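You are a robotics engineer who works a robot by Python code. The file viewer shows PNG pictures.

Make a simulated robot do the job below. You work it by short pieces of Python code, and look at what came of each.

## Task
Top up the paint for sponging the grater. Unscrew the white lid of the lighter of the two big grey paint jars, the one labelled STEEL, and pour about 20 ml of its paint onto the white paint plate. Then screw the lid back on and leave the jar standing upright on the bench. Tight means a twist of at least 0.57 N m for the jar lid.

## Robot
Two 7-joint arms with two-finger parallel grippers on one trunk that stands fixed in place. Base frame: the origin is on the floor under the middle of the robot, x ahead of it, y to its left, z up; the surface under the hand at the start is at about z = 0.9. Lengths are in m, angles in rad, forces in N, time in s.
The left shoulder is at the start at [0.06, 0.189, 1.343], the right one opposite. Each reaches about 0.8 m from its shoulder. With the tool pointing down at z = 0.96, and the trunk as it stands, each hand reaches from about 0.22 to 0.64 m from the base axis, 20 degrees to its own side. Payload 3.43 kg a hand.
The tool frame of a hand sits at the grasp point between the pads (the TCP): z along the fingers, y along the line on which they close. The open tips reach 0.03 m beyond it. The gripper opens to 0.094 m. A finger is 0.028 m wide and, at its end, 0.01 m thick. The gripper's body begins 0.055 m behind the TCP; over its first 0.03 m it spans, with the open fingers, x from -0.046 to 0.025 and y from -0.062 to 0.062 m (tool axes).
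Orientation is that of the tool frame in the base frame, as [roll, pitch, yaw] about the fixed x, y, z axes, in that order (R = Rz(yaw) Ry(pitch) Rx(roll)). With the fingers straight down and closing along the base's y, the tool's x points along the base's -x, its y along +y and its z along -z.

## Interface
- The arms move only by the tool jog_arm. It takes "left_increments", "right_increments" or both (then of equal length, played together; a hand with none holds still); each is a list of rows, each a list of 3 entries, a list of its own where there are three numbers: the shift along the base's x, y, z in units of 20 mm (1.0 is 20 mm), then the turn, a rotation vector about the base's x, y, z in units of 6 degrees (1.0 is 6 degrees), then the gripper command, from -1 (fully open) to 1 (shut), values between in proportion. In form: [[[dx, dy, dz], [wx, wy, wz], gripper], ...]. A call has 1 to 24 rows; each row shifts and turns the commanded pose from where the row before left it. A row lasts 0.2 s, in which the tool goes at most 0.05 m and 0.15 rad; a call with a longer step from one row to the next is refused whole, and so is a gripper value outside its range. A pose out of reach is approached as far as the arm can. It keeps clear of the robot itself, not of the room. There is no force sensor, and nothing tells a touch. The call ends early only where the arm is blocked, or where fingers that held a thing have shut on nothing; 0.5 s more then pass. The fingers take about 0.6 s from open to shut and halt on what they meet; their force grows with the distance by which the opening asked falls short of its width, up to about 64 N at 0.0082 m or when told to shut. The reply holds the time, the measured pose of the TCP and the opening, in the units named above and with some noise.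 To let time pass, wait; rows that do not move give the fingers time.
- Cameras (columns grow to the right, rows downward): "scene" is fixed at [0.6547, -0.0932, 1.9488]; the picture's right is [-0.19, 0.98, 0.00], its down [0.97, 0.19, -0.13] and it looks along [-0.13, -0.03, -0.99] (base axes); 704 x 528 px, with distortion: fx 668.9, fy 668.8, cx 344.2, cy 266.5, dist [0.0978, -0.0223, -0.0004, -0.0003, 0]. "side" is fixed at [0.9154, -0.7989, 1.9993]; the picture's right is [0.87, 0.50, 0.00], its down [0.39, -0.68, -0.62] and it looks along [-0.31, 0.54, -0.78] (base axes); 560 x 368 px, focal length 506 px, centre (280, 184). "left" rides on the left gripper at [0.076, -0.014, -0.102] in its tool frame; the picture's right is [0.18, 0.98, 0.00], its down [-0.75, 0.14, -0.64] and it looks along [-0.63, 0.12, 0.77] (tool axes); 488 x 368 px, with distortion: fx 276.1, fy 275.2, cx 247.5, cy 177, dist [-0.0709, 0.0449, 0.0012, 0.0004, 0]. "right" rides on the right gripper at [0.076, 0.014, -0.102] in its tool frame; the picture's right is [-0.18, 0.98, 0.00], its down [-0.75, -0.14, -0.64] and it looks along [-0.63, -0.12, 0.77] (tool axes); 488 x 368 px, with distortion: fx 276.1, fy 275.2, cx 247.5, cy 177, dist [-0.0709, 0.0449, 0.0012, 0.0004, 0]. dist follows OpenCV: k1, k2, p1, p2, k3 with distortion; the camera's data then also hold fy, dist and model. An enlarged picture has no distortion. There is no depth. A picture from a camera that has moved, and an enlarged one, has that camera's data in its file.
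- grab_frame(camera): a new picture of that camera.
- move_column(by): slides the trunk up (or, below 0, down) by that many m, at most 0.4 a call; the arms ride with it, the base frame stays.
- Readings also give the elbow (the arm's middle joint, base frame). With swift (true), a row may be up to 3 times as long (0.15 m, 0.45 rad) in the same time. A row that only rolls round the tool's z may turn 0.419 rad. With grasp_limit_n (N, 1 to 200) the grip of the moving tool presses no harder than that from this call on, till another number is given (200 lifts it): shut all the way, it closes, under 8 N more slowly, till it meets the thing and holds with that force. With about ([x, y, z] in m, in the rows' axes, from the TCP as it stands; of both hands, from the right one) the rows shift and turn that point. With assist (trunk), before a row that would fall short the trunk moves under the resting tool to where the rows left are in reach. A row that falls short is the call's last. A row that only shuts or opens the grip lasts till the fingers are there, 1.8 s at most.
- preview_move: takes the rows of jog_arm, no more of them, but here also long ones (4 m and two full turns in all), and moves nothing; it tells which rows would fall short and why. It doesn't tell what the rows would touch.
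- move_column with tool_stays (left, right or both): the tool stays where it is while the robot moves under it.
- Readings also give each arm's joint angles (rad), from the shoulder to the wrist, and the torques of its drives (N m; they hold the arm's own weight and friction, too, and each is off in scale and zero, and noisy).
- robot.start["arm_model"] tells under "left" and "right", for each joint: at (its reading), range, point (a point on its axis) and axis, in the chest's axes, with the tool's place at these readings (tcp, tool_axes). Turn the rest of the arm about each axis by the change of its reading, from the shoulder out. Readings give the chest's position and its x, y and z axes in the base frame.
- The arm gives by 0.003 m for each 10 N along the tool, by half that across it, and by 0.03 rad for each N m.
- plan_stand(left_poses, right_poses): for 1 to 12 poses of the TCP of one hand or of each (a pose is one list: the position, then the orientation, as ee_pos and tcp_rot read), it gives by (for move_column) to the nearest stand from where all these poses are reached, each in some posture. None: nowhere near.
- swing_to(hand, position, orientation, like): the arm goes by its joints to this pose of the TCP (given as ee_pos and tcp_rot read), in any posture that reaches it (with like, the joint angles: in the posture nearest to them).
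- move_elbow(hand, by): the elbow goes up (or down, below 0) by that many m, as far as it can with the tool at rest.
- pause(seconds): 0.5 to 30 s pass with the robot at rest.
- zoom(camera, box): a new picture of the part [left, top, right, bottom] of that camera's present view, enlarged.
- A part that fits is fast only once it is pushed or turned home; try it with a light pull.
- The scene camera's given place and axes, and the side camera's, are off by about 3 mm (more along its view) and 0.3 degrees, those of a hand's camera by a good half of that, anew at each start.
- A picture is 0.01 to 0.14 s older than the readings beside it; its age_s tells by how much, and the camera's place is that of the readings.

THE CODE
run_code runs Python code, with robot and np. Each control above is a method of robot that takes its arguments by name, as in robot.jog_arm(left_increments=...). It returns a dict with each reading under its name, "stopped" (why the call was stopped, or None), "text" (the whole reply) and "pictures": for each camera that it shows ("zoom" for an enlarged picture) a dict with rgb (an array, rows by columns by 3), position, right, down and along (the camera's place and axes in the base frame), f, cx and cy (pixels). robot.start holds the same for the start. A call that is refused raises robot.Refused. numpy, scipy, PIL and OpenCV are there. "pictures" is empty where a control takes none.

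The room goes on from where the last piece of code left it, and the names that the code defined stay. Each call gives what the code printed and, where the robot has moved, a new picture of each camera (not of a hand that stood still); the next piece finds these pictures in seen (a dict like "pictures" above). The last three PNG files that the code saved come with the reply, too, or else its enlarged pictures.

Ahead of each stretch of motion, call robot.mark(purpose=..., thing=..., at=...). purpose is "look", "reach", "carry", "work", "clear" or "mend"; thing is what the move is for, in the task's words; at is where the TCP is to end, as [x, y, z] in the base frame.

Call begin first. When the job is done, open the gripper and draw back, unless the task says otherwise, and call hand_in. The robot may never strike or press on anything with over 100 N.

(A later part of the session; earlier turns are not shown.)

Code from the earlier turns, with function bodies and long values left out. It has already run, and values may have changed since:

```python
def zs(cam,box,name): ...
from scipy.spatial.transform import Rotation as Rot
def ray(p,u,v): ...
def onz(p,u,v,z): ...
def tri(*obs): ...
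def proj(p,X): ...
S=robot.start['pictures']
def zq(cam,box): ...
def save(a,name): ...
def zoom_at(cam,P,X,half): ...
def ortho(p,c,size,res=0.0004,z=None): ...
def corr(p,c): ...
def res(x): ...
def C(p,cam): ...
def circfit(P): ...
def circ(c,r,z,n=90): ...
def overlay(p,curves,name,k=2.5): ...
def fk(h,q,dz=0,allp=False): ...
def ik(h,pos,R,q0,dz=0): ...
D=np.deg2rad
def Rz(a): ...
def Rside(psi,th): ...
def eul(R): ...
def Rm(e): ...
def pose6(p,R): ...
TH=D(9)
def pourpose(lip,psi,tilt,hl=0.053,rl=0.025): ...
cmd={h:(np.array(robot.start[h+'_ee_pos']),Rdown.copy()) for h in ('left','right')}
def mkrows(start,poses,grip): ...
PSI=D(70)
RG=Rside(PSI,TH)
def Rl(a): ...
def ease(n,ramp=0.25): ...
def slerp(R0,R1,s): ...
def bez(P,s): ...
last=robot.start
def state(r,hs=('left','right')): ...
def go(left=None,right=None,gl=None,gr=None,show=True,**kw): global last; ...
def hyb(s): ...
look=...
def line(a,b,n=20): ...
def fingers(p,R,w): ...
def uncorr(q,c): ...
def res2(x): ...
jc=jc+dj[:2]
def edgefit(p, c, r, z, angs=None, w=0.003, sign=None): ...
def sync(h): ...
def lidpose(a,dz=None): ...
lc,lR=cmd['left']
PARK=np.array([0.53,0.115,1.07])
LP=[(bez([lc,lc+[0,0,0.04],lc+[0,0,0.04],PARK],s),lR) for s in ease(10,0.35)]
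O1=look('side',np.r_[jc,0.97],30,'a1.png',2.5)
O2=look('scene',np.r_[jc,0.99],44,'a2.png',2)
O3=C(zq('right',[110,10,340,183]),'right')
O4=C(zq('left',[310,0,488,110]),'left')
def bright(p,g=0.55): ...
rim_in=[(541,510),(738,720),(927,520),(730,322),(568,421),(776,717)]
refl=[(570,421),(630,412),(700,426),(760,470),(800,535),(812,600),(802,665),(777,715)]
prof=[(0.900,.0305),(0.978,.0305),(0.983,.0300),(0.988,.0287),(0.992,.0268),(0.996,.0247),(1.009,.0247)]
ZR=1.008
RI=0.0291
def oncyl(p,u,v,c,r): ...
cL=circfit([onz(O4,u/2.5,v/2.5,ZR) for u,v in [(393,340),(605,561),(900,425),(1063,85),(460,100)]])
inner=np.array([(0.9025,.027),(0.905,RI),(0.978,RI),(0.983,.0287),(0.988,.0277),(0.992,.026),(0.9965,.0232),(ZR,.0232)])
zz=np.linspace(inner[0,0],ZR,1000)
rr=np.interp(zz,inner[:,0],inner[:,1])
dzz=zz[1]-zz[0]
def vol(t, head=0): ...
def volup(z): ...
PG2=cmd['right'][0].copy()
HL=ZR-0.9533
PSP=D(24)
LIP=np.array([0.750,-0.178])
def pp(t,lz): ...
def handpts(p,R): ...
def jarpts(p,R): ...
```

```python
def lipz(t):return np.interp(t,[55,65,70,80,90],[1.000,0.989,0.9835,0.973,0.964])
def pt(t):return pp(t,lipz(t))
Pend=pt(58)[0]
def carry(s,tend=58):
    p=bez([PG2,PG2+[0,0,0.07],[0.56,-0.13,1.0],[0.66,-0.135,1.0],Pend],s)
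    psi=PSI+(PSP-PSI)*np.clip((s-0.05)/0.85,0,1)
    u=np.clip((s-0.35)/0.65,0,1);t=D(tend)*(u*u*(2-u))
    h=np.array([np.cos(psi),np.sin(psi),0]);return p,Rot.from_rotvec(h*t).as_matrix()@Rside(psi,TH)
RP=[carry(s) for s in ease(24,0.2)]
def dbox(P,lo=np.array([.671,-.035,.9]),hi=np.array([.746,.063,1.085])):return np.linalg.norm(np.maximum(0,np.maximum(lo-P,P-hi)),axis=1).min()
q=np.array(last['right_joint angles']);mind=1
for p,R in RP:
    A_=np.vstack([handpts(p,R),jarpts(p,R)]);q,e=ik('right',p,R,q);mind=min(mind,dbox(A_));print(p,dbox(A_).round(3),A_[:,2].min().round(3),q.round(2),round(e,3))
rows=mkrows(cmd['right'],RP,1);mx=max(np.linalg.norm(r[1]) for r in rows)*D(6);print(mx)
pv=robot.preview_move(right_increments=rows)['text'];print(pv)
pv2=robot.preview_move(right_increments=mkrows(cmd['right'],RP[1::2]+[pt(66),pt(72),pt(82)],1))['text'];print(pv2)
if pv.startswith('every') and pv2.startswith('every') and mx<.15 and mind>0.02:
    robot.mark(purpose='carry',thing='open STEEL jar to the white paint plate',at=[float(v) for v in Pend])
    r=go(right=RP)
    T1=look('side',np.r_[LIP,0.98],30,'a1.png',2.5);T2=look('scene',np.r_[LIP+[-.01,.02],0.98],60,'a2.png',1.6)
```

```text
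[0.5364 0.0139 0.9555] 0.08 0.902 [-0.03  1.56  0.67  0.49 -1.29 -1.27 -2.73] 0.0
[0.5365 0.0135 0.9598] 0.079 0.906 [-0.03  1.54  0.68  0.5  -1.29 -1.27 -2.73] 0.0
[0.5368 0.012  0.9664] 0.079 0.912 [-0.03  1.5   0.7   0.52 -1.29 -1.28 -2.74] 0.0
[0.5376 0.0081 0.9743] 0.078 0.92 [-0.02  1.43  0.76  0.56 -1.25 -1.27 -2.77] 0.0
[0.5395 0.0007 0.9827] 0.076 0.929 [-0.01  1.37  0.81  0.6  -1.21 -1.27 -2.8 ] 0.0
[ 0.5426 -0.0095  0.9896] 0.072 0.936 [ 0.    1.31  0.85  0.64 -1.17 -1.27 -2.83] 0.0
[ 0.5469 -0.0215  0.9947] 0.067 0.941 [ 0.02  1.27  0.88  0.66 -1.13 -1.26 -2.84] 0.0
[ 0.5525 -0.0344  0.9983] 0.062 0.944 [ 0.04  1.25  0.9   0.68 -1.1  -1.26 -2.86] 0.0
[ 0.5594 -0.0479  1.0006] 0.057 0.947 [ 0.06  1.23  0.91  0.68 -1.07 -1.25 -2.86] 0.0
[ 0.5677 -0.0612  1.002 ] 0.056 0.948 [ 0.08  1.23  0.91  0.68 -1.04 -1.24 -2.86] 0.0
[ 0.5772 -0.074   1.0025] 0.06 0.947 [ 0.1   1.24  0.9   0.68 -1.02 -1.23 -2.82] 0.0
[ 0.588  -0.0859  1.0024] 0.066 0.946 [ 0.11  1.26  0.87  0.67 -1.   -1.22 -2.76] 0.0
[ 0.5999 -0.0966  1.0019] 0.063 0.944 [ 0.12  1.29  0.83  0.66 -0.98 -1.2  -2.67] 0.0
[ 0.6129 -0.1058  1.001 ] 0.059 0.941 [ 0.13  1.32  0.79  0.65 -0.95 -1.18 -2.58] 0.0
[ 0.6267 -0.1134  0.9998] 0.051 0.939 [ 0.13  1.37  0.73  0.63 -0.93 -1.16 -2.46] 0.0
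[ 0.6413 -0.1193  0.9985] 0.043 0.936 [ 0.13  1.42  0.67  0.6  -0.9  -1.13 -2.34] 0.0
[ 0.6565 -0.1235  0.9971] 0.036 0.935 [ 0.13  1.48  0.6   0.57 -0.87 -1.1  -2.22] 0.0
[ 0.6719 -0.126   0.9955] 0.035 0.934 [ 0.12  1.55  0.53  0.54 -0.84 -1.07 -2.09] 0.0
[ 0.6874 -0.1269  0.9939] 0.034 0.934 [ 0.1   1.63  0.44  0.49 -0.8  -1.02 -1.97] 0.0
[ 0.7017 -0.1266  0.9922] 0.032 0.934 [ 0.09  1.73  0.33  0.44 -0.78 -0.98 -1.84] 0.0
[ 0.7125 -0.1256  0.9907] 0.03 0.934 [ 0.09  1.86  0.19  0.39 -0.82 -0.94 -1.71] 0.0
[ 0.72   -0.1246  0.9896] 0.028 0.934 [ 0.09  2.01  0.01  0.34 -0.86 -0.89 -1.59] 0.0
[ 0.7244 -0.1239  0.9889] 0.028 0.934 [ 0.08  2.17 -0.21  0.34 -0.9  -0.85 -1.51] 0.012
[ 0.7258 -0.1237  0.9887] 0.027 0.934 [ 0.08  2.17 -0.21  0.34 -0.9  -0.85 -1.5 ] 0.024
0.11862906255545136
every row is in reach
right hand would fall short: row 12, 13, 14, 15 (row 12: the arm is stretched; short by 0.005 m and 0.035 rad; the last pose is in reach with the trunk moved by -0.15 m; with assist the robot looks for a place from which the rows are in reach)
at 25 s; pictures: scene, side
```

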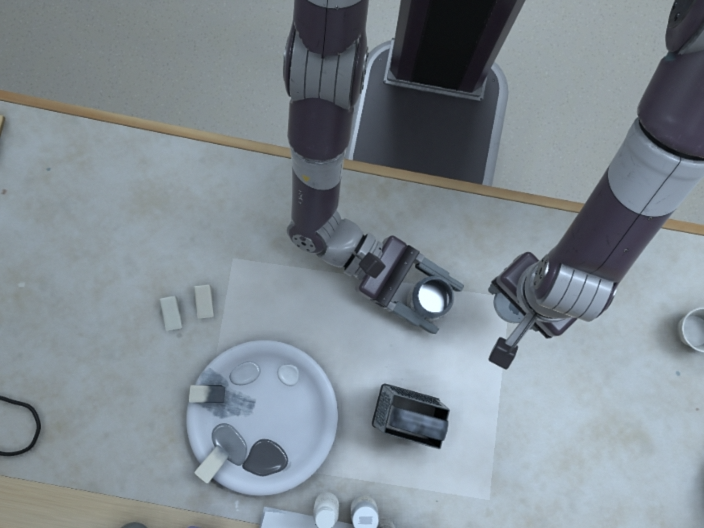

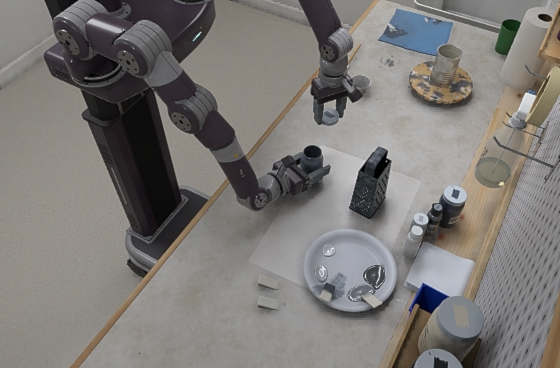

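```python
PSP=D(28);SPIN=D(-18);LIP=np.array([0.746,-0.174])
def pp(t,lz):
    h=np.array([np.cos(PSP),np.sin(PSP),0]);s=np.array([h[1],-h[0],0]);Rt=Rot.from_rotvec(h*D(t)).as_matrix()
    return np.r_[LIP,lz]-Rt@(s*0.0247+np.array([0,0,HL])),Rt@Rside(PSP+SPIN,TH)
Pend=pt(58)[0];hP=np.array([np.cos(PSP),np.sin(PSP),0])
def carry(s,tend=58):
    p=bez([PG2,PG2+[0,0,0.07],[0.56,-0.13,1.0],[0.66,-0.135,1.0],Pend],s)
    psi=PSI+(PSP+SPIN-PSI)*np.clip((s-0.08)/0.92,0,1)
    u=np.clip((s-0.3)/0.7,0,1);t=D(tend)*(u*u*(2-u))
    return p,Rot.from_rotvec(hP*t).as_matrix()@Rside(psi,TH)
RP=[carry(s) for s in ease(24,0.2)]
q=np.array(last['right_joint angles']);mind=1;me=0
for p,R in RP+[pt(66),pt(72),pt(82)]:
    A_=np.vstack([handpts(p,R),jarpts(p,R)]);q,e=ik('right',p,R,q);me=max(me,e);mind=min(mind,dbox(A_));print(p,dbox(A_).round(3),A_[:,2].min().round(3),q.round(2),round(e,3))
rows=mkrows(cmd['right'],RP,1);mx=max(np.linalg.norm(r[1]) for r in rows)*D(6);print(mx)
pv=robot.preview_move(right_increments=rows)['text'];print(pv)
pv2=robot.preview_move(right_increments=mkrows(cmd['right'],RP[1::2]+[pt(66),pt(72),pt(82)],1))['text'];print(pv2)
if pv.startswith('every') and pv2.startswith('every') and mx<.15 and mind>0.02 and me<0.002:
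    robot.mark(purpose='carry',thing='open STEEL jar to the white paint plate',at=[float(v) for v in Pend])
    r=go(right=RP)
    T1=look('side',np.r_[LIP,0.98],30,'a1.png',2.5);T2=look('scene',np.r_[LIP+[-.01,.02],0.98],60,'a2.png',1.6)
    T3=C(zq('right',[110,10,340,183]),'right');overlay(bright(T3),[],'a3.png')
```

```text
[0.5364 0.0139 0.9555] 0.08 0.902 [-0.03  1.56  0.67  0.49 -1.29 -1.27 -2.73] 0.0
[0.5365 0.0135 0.9598] 0.079 0.906 [-0.03  1.54  0.68  0.5  -1.29 -1.27 -2.73] 0.0
[0.5368 0.012  0.9664] 0.079 0.912 [-0.03  1.5   0.7   0.52 -1.29 -1.28 -2.74] 0.0
[0.5376 0.0081 0.9743] 0.078 0.92 [-0.02  1.45  0.73  0.55 -1.29 -1.28 -2.75] 0.0
[0.5395 0.0007 0.9827] 0.076 0.929 [-0.01  1.38  0.8   0.59 -1.23 -1.27 -2.79] 0.0
[ 0.5426 -0.0095  0.9896] 0.072 0.936 [ 0.    1.32  0.85  0.63 -1.18 -1.27 -2.82] 0.0
[ 0.5469 -0.0215  0.9947] 0.067 0.941 [ 0.02  1.27  0.88  0.66 -1.13 -1.26 -2.85] 0.0
[ 0.5525 -0.0344  0.9983] 0.062 0.944 [ 0.04  1.24  0.91  0.68 -1.08 -1.26 -2.87] 0.0
[ 0.5593 -0.0478  1.0006] 0.057 0.946 [ 0.05  1.23  0.92  0.69 -1.04 -1.26 -2.87] 0.0
[ 0.5675 -0.0611  1.002 ] 0.057 0.947 [ 0.07  1.23  0.92  0.69 -1.   -1.26 -2.85] 0.0
[ 0.5769 -0.0739  1.0025] 0.062 0.946 [ 0.09  1.24  0.91  0.68 -0.96 -1.26 -2.81] 0.0
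[ 0.5875 -0.0857  1.0024] 0.067 0.945 [ 0.1   1.27  0.89  0.67 -0.92 -1.25 -2.75] 0.0
[ 0.5992 -0.0964  1.0019] 0.062 0.942 [ 0.11  1.29  0.86  0.66 -0.87 -1.24 -2.68] 0.0
[ 0.6119 -0.1055  1.001 ] 0.056 0.94 [ 0.11  1.32  0.82  0.65 -0.83 -1.22 -2.59] 0.0
[ 0.6253 -0.113   0.9998] 0.049 0.938 [ 0.11  1.35  0.78  0.64 -0.79 -1.19 -2.49] 0.0
[ 0.6394 -0.1188  0.9985] 0.042 0.936 [ 0.1   1.38  0.74  0.63 -0.75 -1.14 -2.38] 0.0
[ 0.6539 -0.1228  0.9971] 0.034 0.935 [ 0.09  1.4   0.69  0.62 -0.72 -1.08 -2.26] 0.0
[ 0.6685 -0.125   0.9955] 0.035 0.934 [ 0.08  1.43  0.63  0.61 -0.7  -1.01 -2.14] 0.0
[ 0.6831 -0.1257  0.9939] 0.033 0.934 [ 0.07  1.46  0.57  0.61 -0.7  -0.93 -2.02] 0.0
[ 0.6963 -0.125   0.9922] 0.031 0.934 [ 0.06  1.49  0.5   0.6  -0.71 -0.85 -1.89] 0.0
[ 0.7062 -0.1238  0.9907] 0.029 0.934 [ 0.05  1.52  0.44  0.59 -0.73 -0.78 -1.79] 0.0
[ 0.7129 -0.1226  0.9896] 0.027 0.934 [ 0.04  1.55  0.4   0.58 -0.75 -0.73 -1.72] 0.0
[ 0.7168 -0.1218  0.9889] 0.026 0.934 [ 0.04  1.56  0.37  0.58 -0.76 -0.7  -1.67] 0.0
[ 0.7181 -0.1215  0.9887] 0.026 0.934 [ 0.04  1.57  0.36  0.58 -0.77 -0.69 -1.65] 0.0
[ 0.7178 -0.121   0.9882] 0.024 0.932 [ 0.05  1.61  0.29  0.59 -0.87 -0.72 -1.45] 0.0
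[ 0.718  -0.1213  0.988 ] 0.024 0.932 [ 0.07  1.65  0.23  0.59 -0.94 -0.73 -1.29] 0.0
[ 0.719  -0.1231  0.988 ] 0.026 0.933 [ 0.09  1.74  0.13  0.57 -1.06 -0.77 -1.02] 0.0
0.11631250361335896
every row is in reach
every row is in reach
t 30.3 stopped None chest z 1.343
  left [0.5306 0.1152 1.0712] err mm [0.6 0.2 1.2] rot err [-0.     0.003 -0.006] w 0.054 
    q [-0.155, 0.86, 0.33, 1.304, 0.0, 0.644, 2.67] tau [-0.31, -14.91, -8.62, -3.61, 0.02, -0.04, 0.03]
  right [ 0.7192 -0.1187  0.9888] err mm [1.1 2.8 0.1] rot err [ 0.002 -0.002  0.001] w 0.0631 
    q [0.033, 1.545, 0.389, 0.574, -0.759, -0.702, -1.663] tau [-0.09, -19.04, -12.3, -4.91, 0.39, -1.45, 0.05]
at 32 s; pictures: scene, right, side, a1.png, a2.png, a3.png
```

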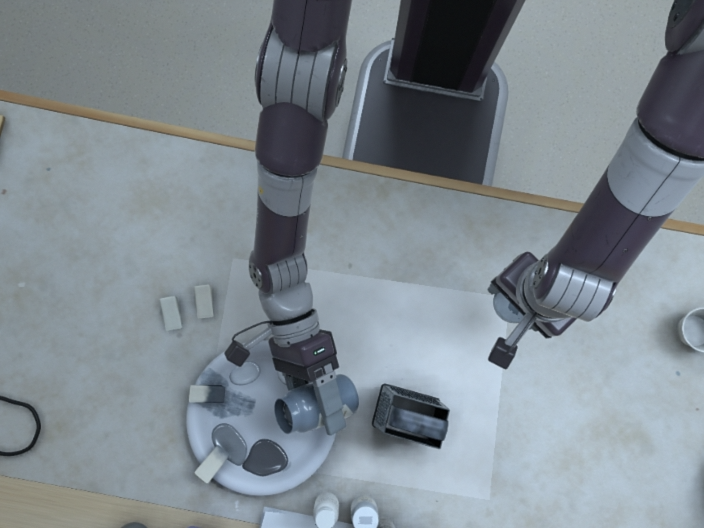

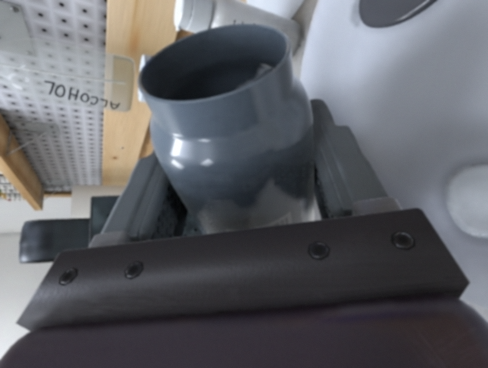

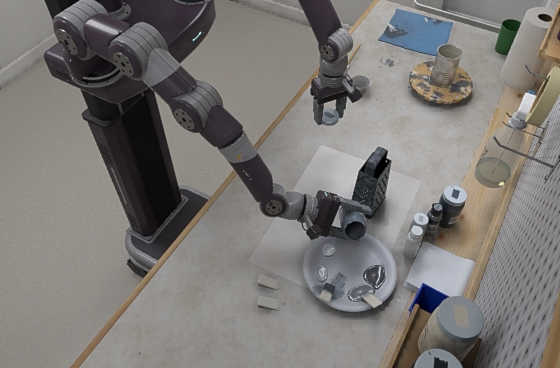

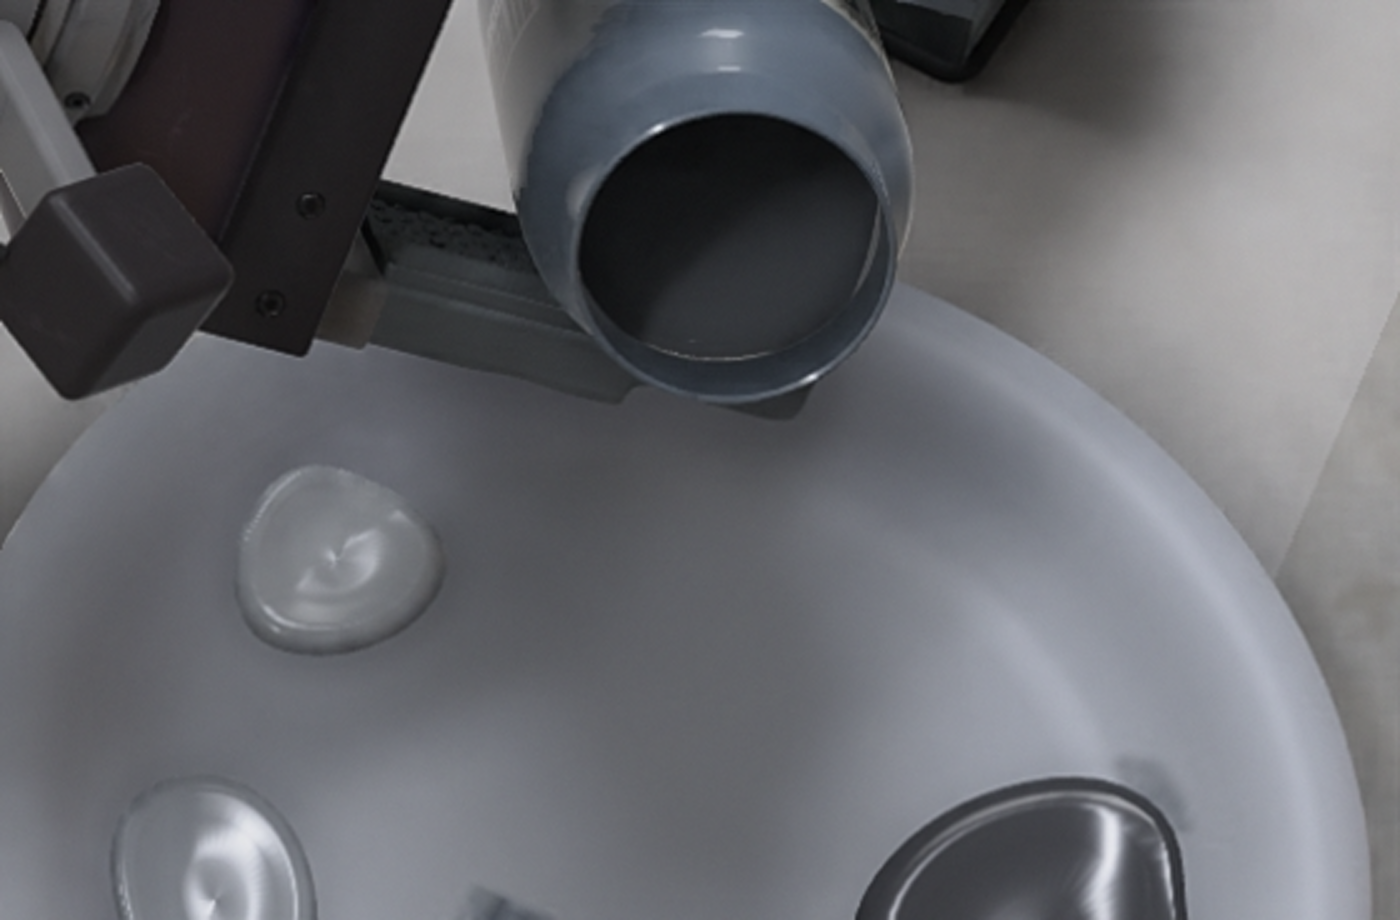

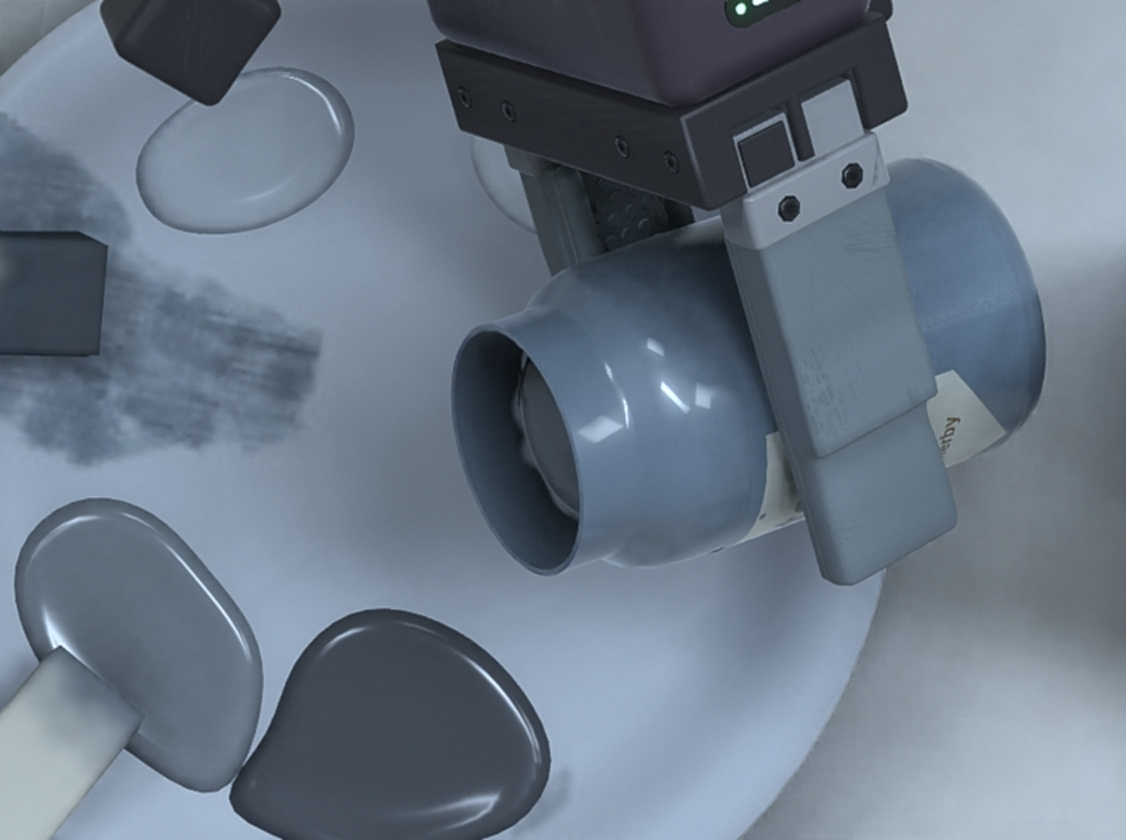

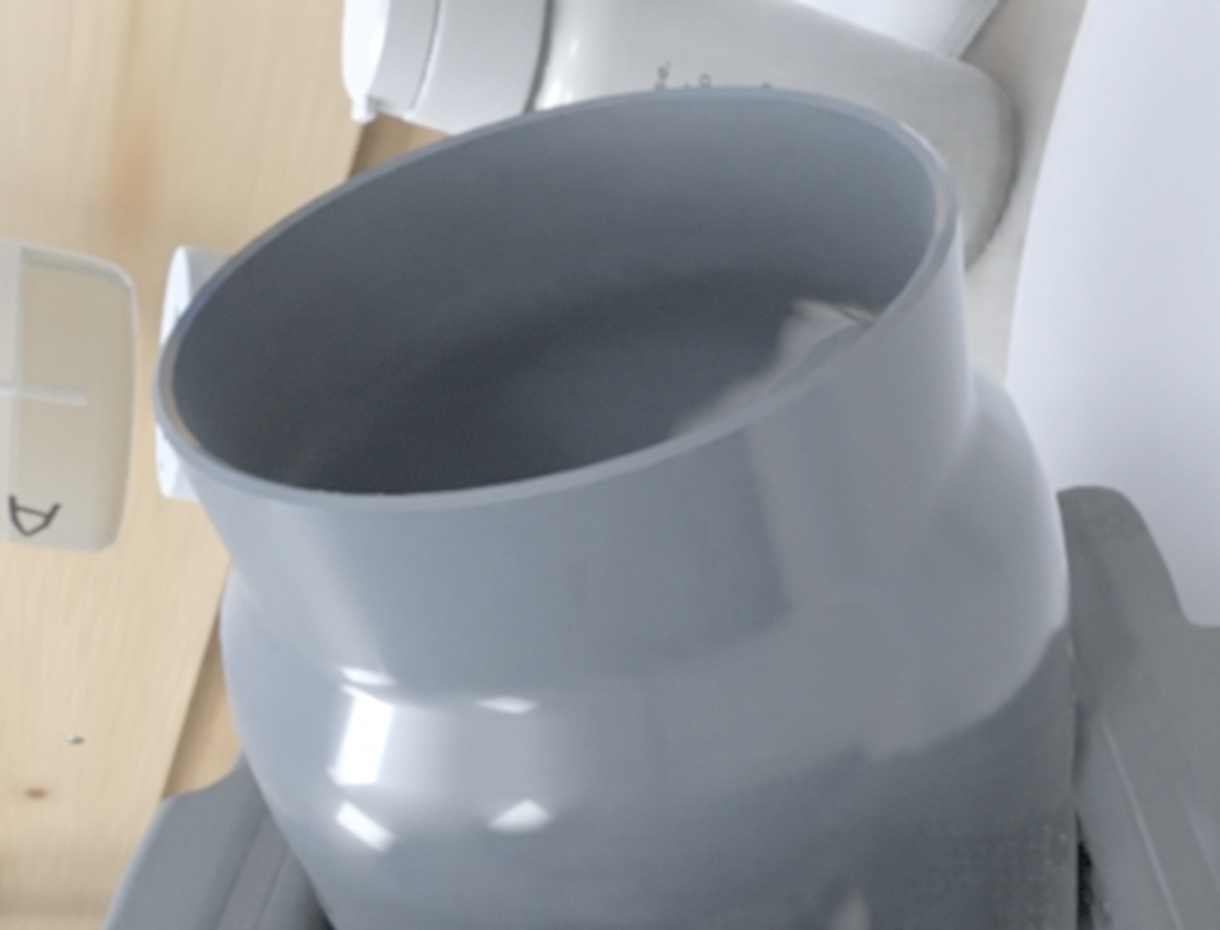

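```python
uS,vS=proj(C(S['side'],'side'),np.r_[LIP,0.955])[0];BS=[uS-52,vS-34,uS+52,vS+34]
uC,vC=proj(C(S['scene'],'scene'),np.r_[LIP,0.96])[0];BC=[uC-60,vC-45,uC+60,vC+45]
BR=[220,0,488,200]
def snap(tag=''):
    a=C(zq('right',BR),'right');b=C(zq('side',BS),'side');c=C(zq('scene',BC),'scene');return a,b,c
def show3(t):
    for p,n,k in zip(t,('a1','a2','a3'),(2.5,2.5,1.8)):overlay(bright(p,0.7),[],n+'.png',k)
robot.mark(purpose='work',thing='pour about 20 ml of STEEL paint onto the white paint plate',at=[float(v) for v in pt(69)[0]])
TT=[59,60.5,62,63.5,64.8,66,66.9,67.6,68.2,68.7,69,69,69]
r=go(right=[pt(t) for t in TT]);tilt=69
U1=snap();show3(U1)
```

```text
t 35.4 stopped None chest z 1.343
  left [0.5305 0.1152 1.0712] err mm [0.5 0.2 1.2] rot err [-0.     0.003 -0.006] w 0.054 
    q [-0.155, 0.86, 0.33, 1.304, 0.0, 0.644, 2.67] tau [-0.34, -14.67, -8.69, -3.69, 0.04, -0.01, 0.03]
  right [ 0.7185 -0.1201  0.9887] err mm [0.6 1.  0.6] rot err [-0.001 -0.002 -0.001] w 0.0631 
    q [0.058, 1.604, 0.291, 0.593, -0.894, -0.731, -1.384] tau [-0.18, -19.46, -12.23, -4.81, 0.52, -1.38, 0.0]
at 36 s; pictures: scene, right, side, a1.png, a2.png, a3.png
```

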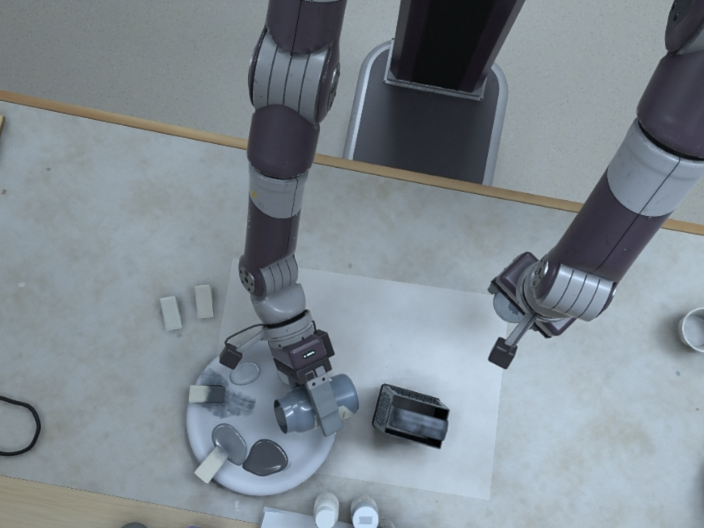

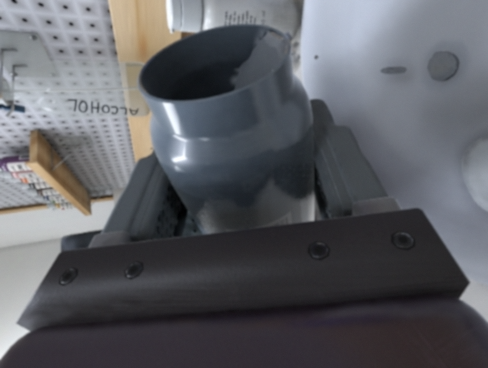

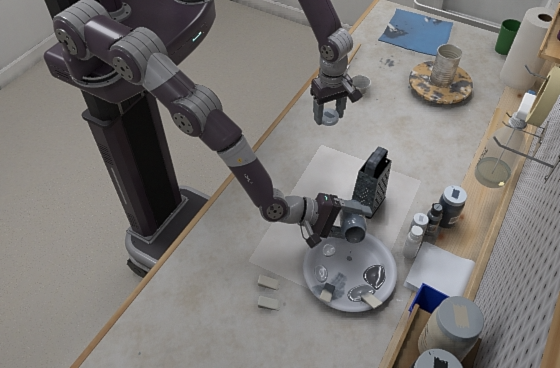

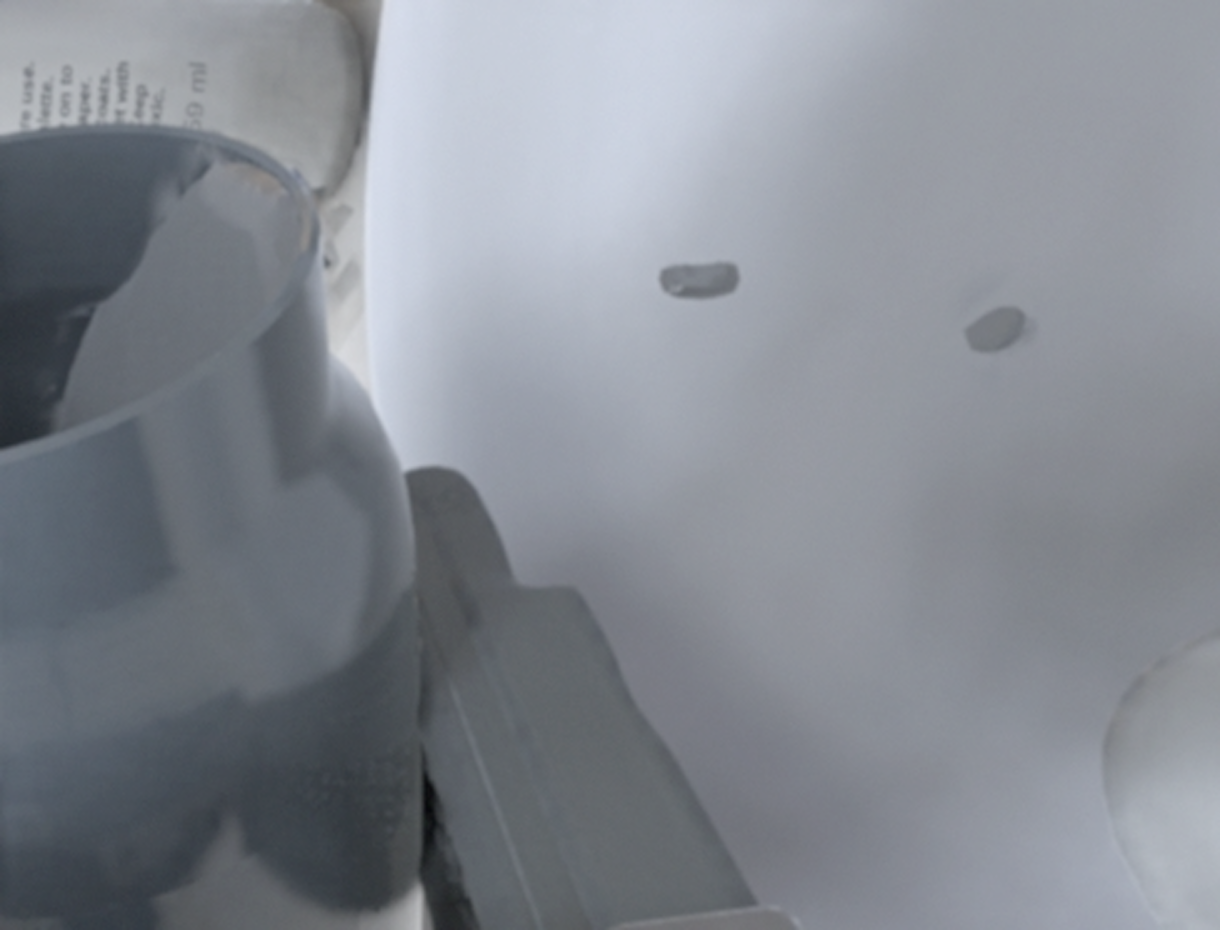

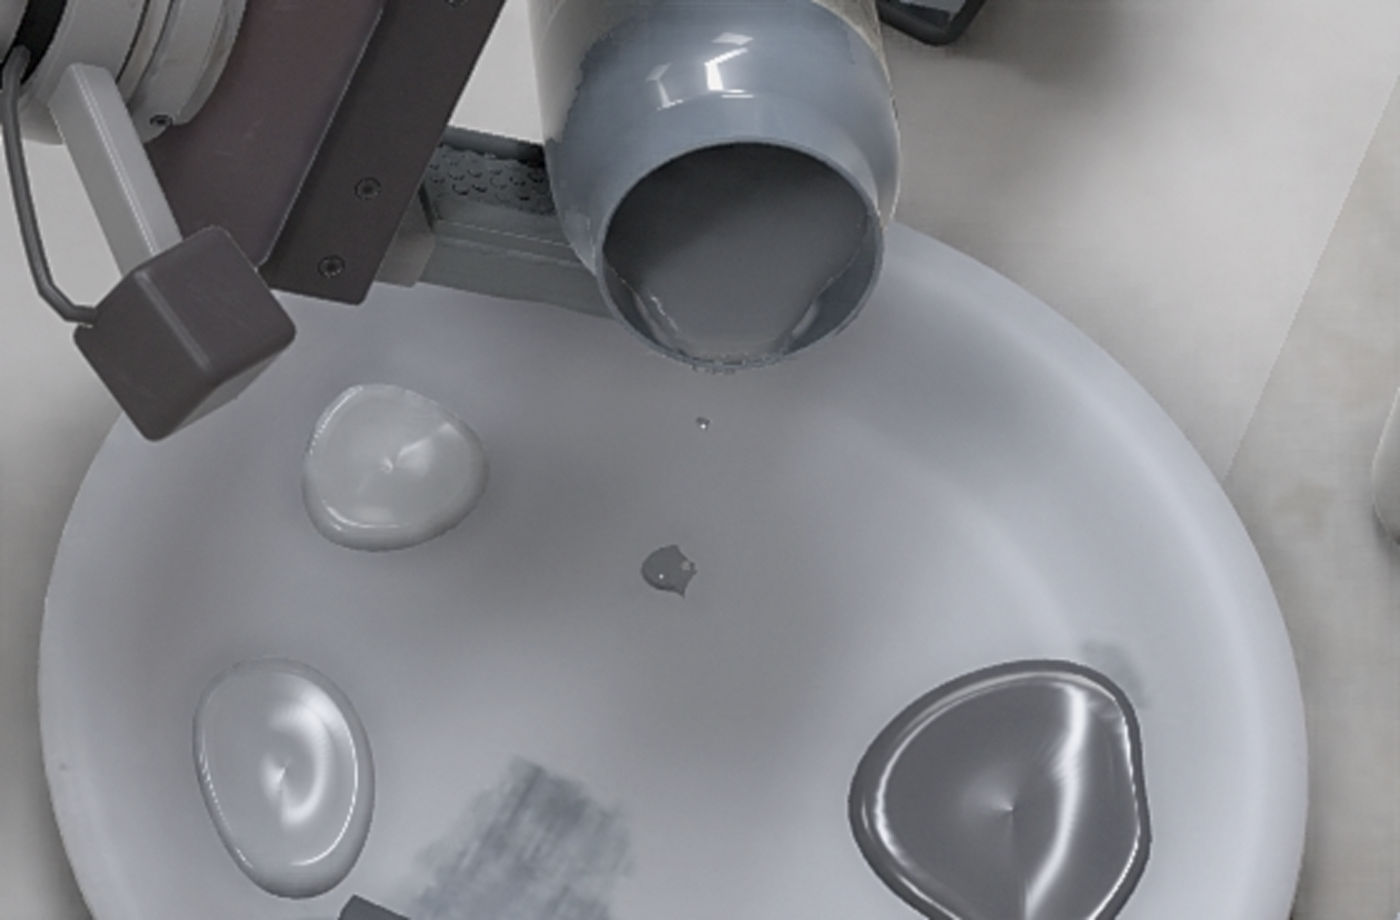

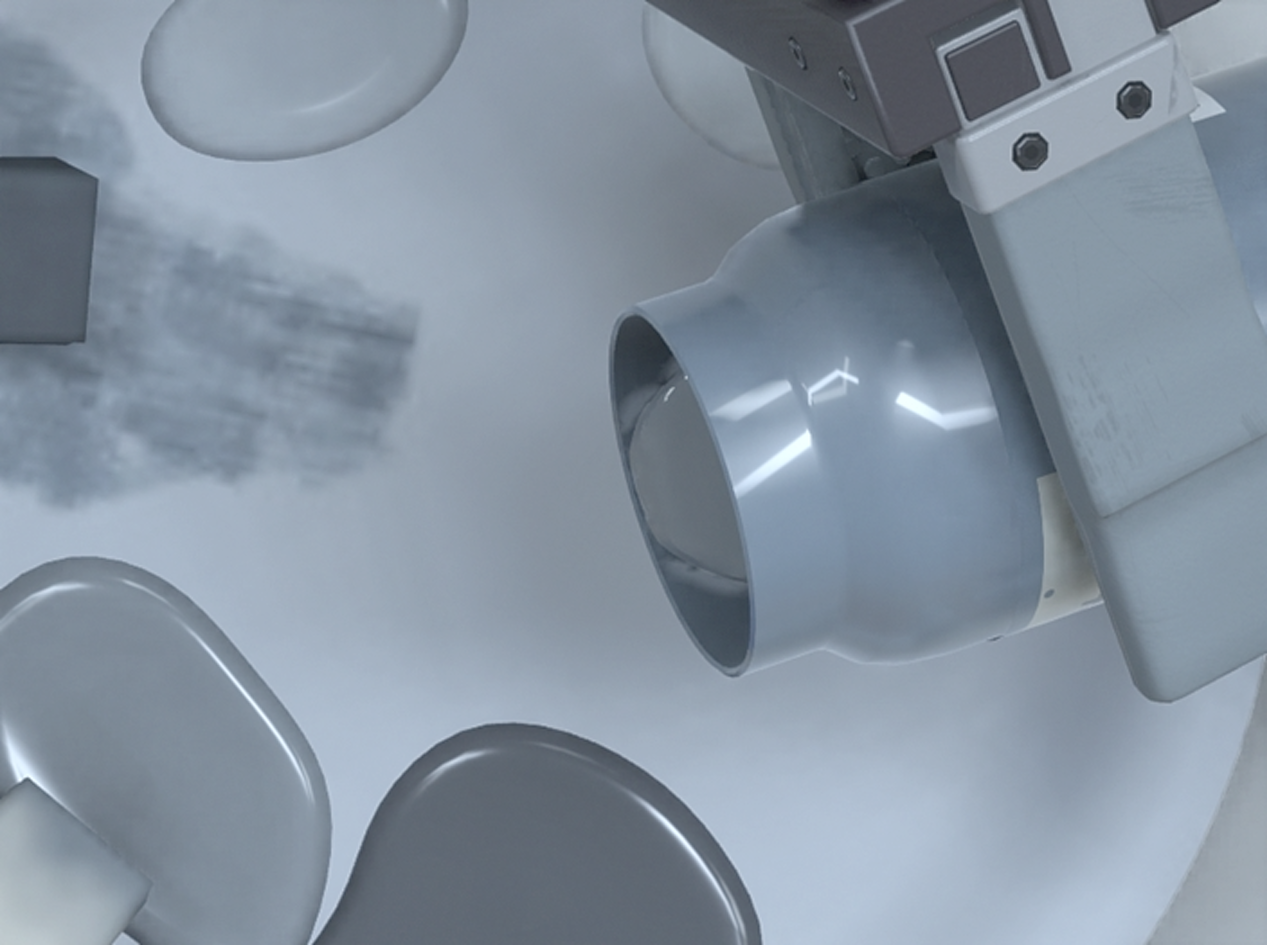

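```python
U2=snap()
r=go(right=[pt(t) for t in [69.4,70,70.6,71.2,71.8,72.2,72.5,72.5,72.5,72.5]]);tilt=72.5
U3=snap();show3(U3);overlay(bright(U2[1],0.7),[],'a3.png',2.5)
```

```text
t 42.7 stopped None chest z 1.343
  left [0.5306 0.1152 1.0712] err mm [0.6 0.2 1.2] rot err [-0.     0.003 -0.006] w 0.054 
    q [-0.155, 0.86, 0.33, 1.304, 0.0, 0.644, 2.67] tau [-0.3, -14.69, -8.72, -3.73, 0.04, 0.0, 0.02]
  right [ 0.7182 -0.1199  0.9886] err mm [0.2 1.5 0.6] rot err [0.    0.001 0.003] w 0.0631 
    q [0.065, 1.623, 0.262, 0.599, -0.935, -0.744, -1.292] tau [0.02, -19.63, -12.12, -4.71, 0.56, -1.36, 0.0]
at 43 s; pictures: scene, right, side, a1.png, a2.png, a3.png
```

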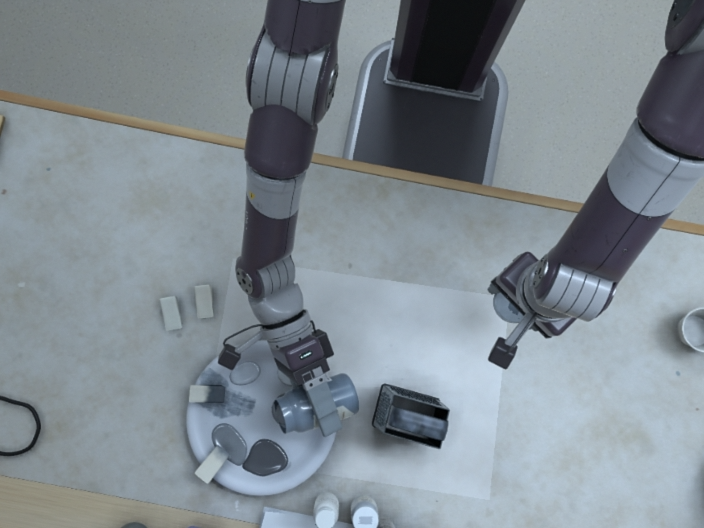

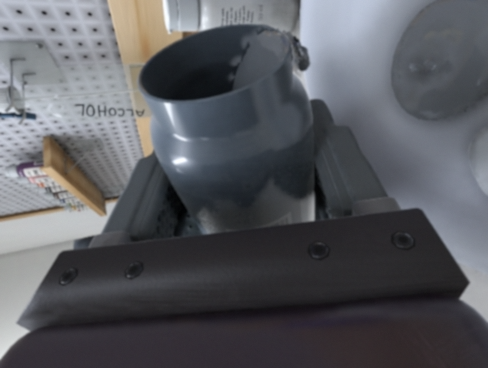

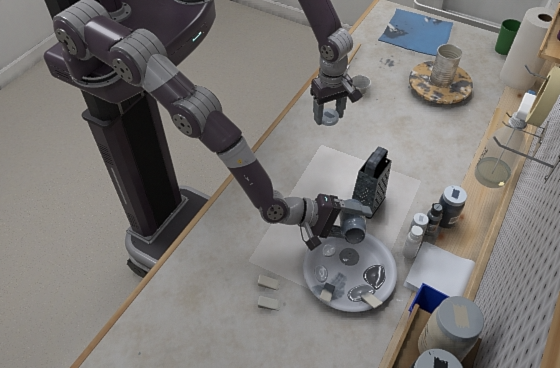

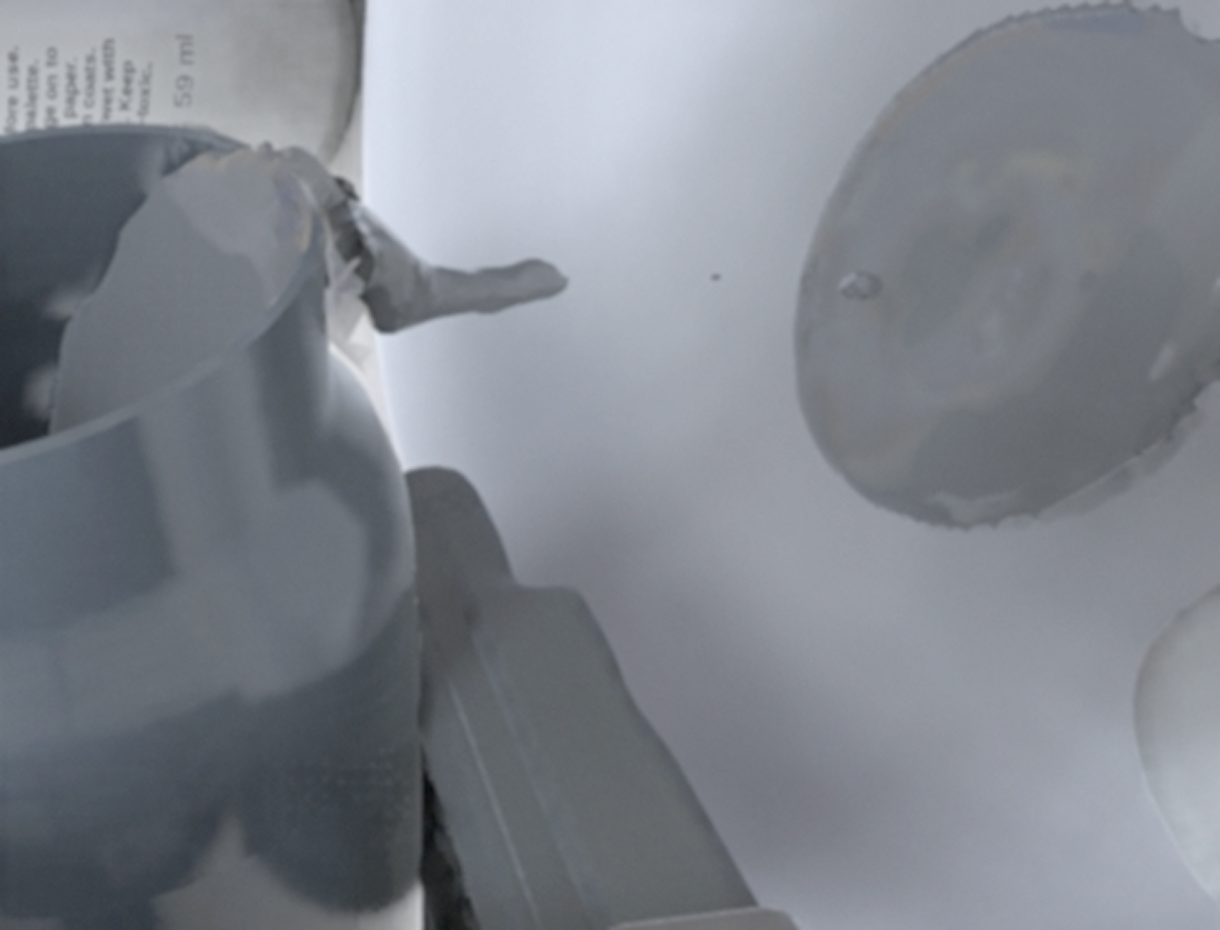

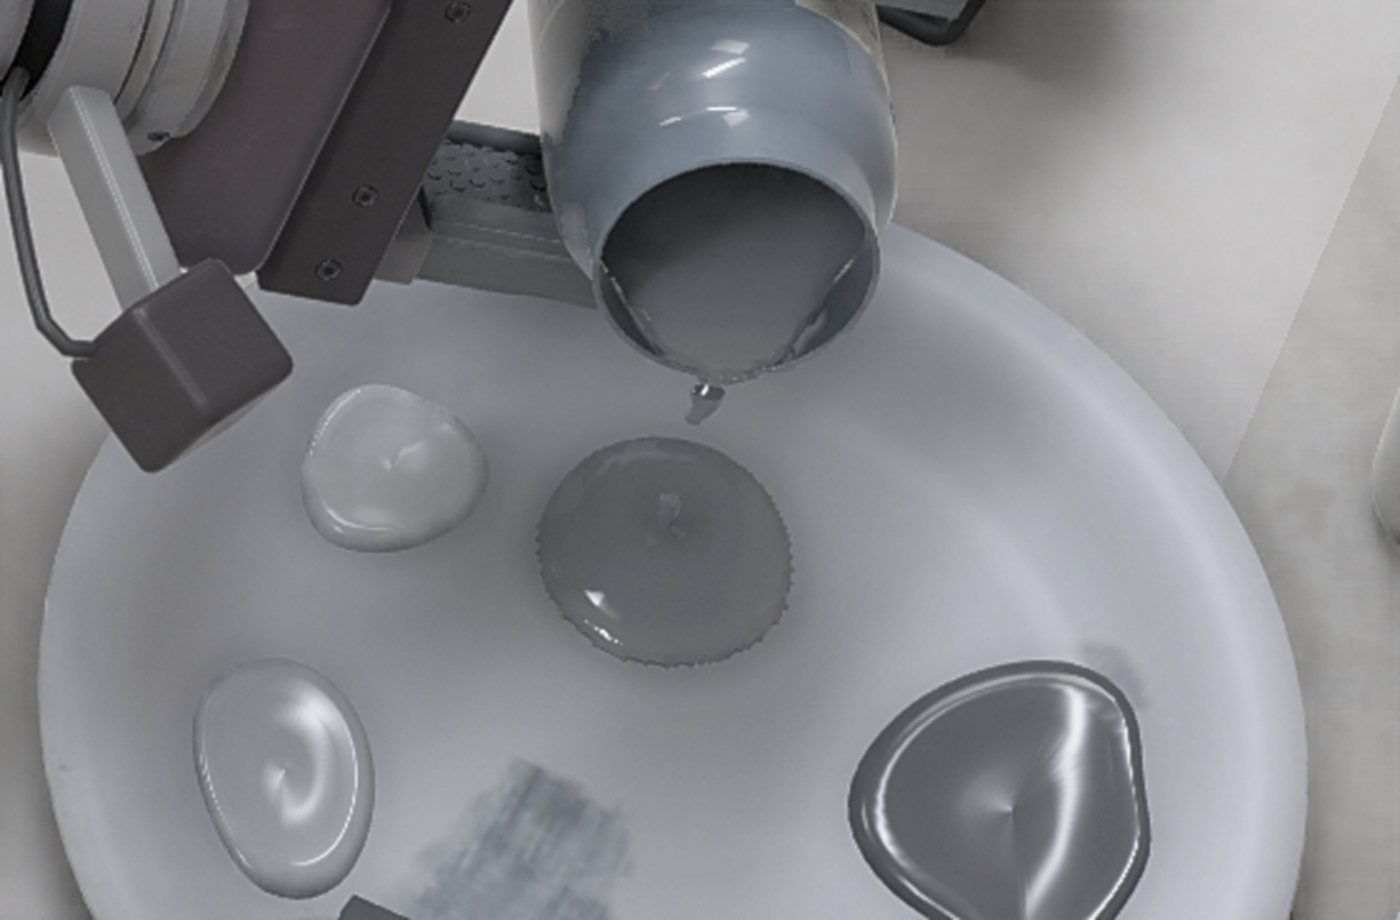

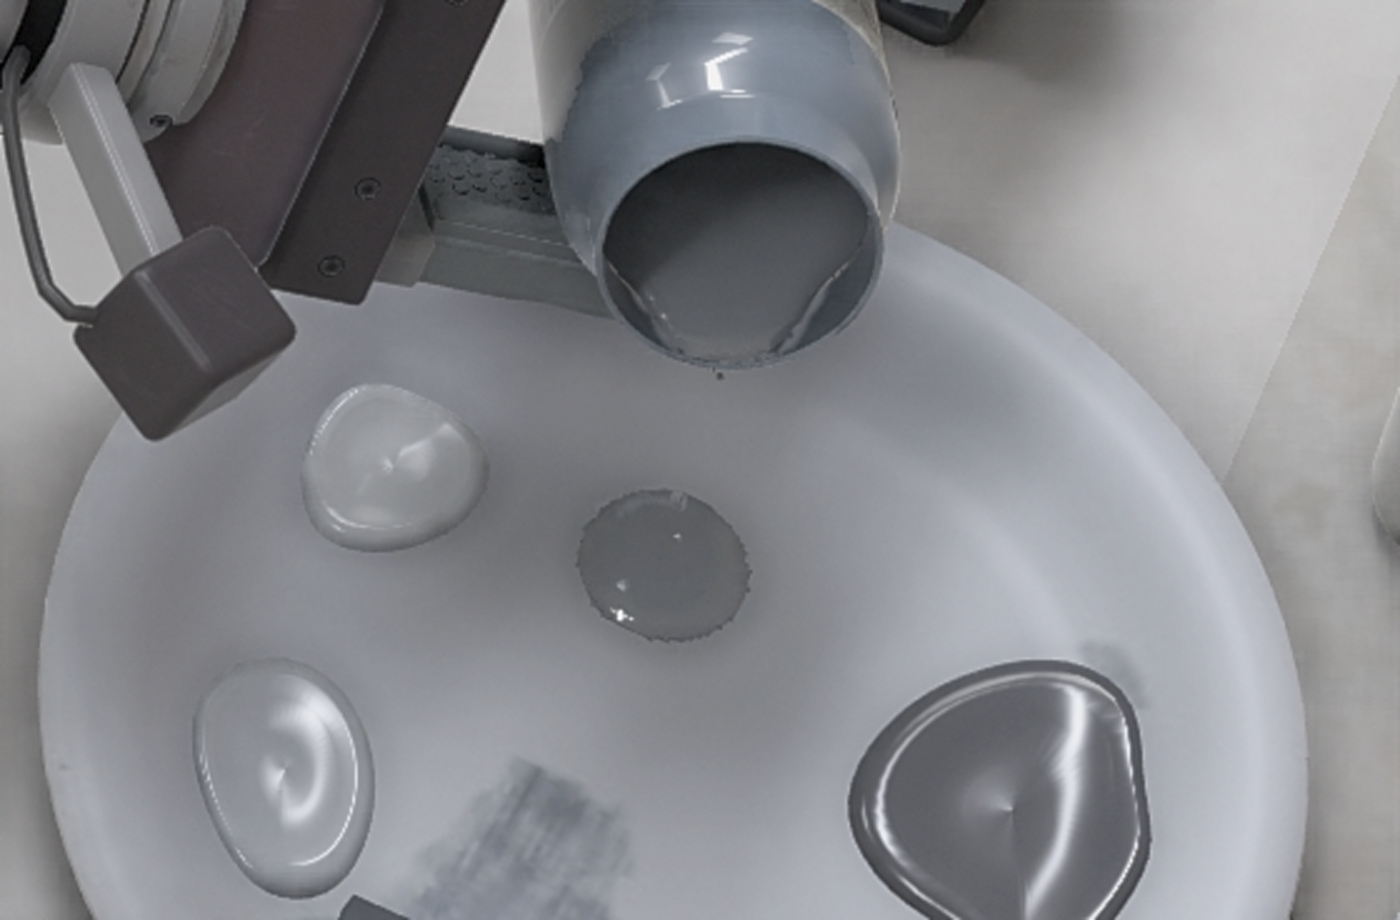

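```python
U4=snap();show3(U4);overlay(bright(U2[0],0.7),[],'a3.png',2.5)
cR=np.array([0.5364,0.0146])
def injar(p):
    q=dict(p)
    for k_ in('position','right','down','along'):q[k_]=O3[k_]
    return q
def heads(p,uvs,t):
    up=RG@pt(t)[1].T@[0,0,1];dn=-up[:2]/np.linalg.norm(up[:2]);lip=np.r_[cR+dn*.023,ZR];out=[]
    for u,v in uvs:
        X=oncyl(injar(p),u/2.5,v/2.5,cR,.023);h=(X-lip)@up;out.append((round((ZR-X[2])*1000,1),round(h*1000,2),round(vol(D(t),h),1)))
    return np.array(out)
print(heads(U1[0],[(165,222),(150,245),(128,282),(103,302)],69));print(heads(U3[0],[(150,195),(122,232),(108,268),(90,295)],72.5))
```

```text
[[  7.     1.33 127.2 ]
 [  9.1    1.67 129.1 ]
 [ 12.5    2.27 132.5 ]
 [ 14.3    3.62 140.2 ]]
[[  4.9    3.05 116.  ]
 [  8.1    4.22 122.7 ]
 [ 11.2    4.7  125.4 ]
 [ 13.6    5.68 131.2 ]]
at 48 s; pictures: a1.png, a2.png, a3.png
```

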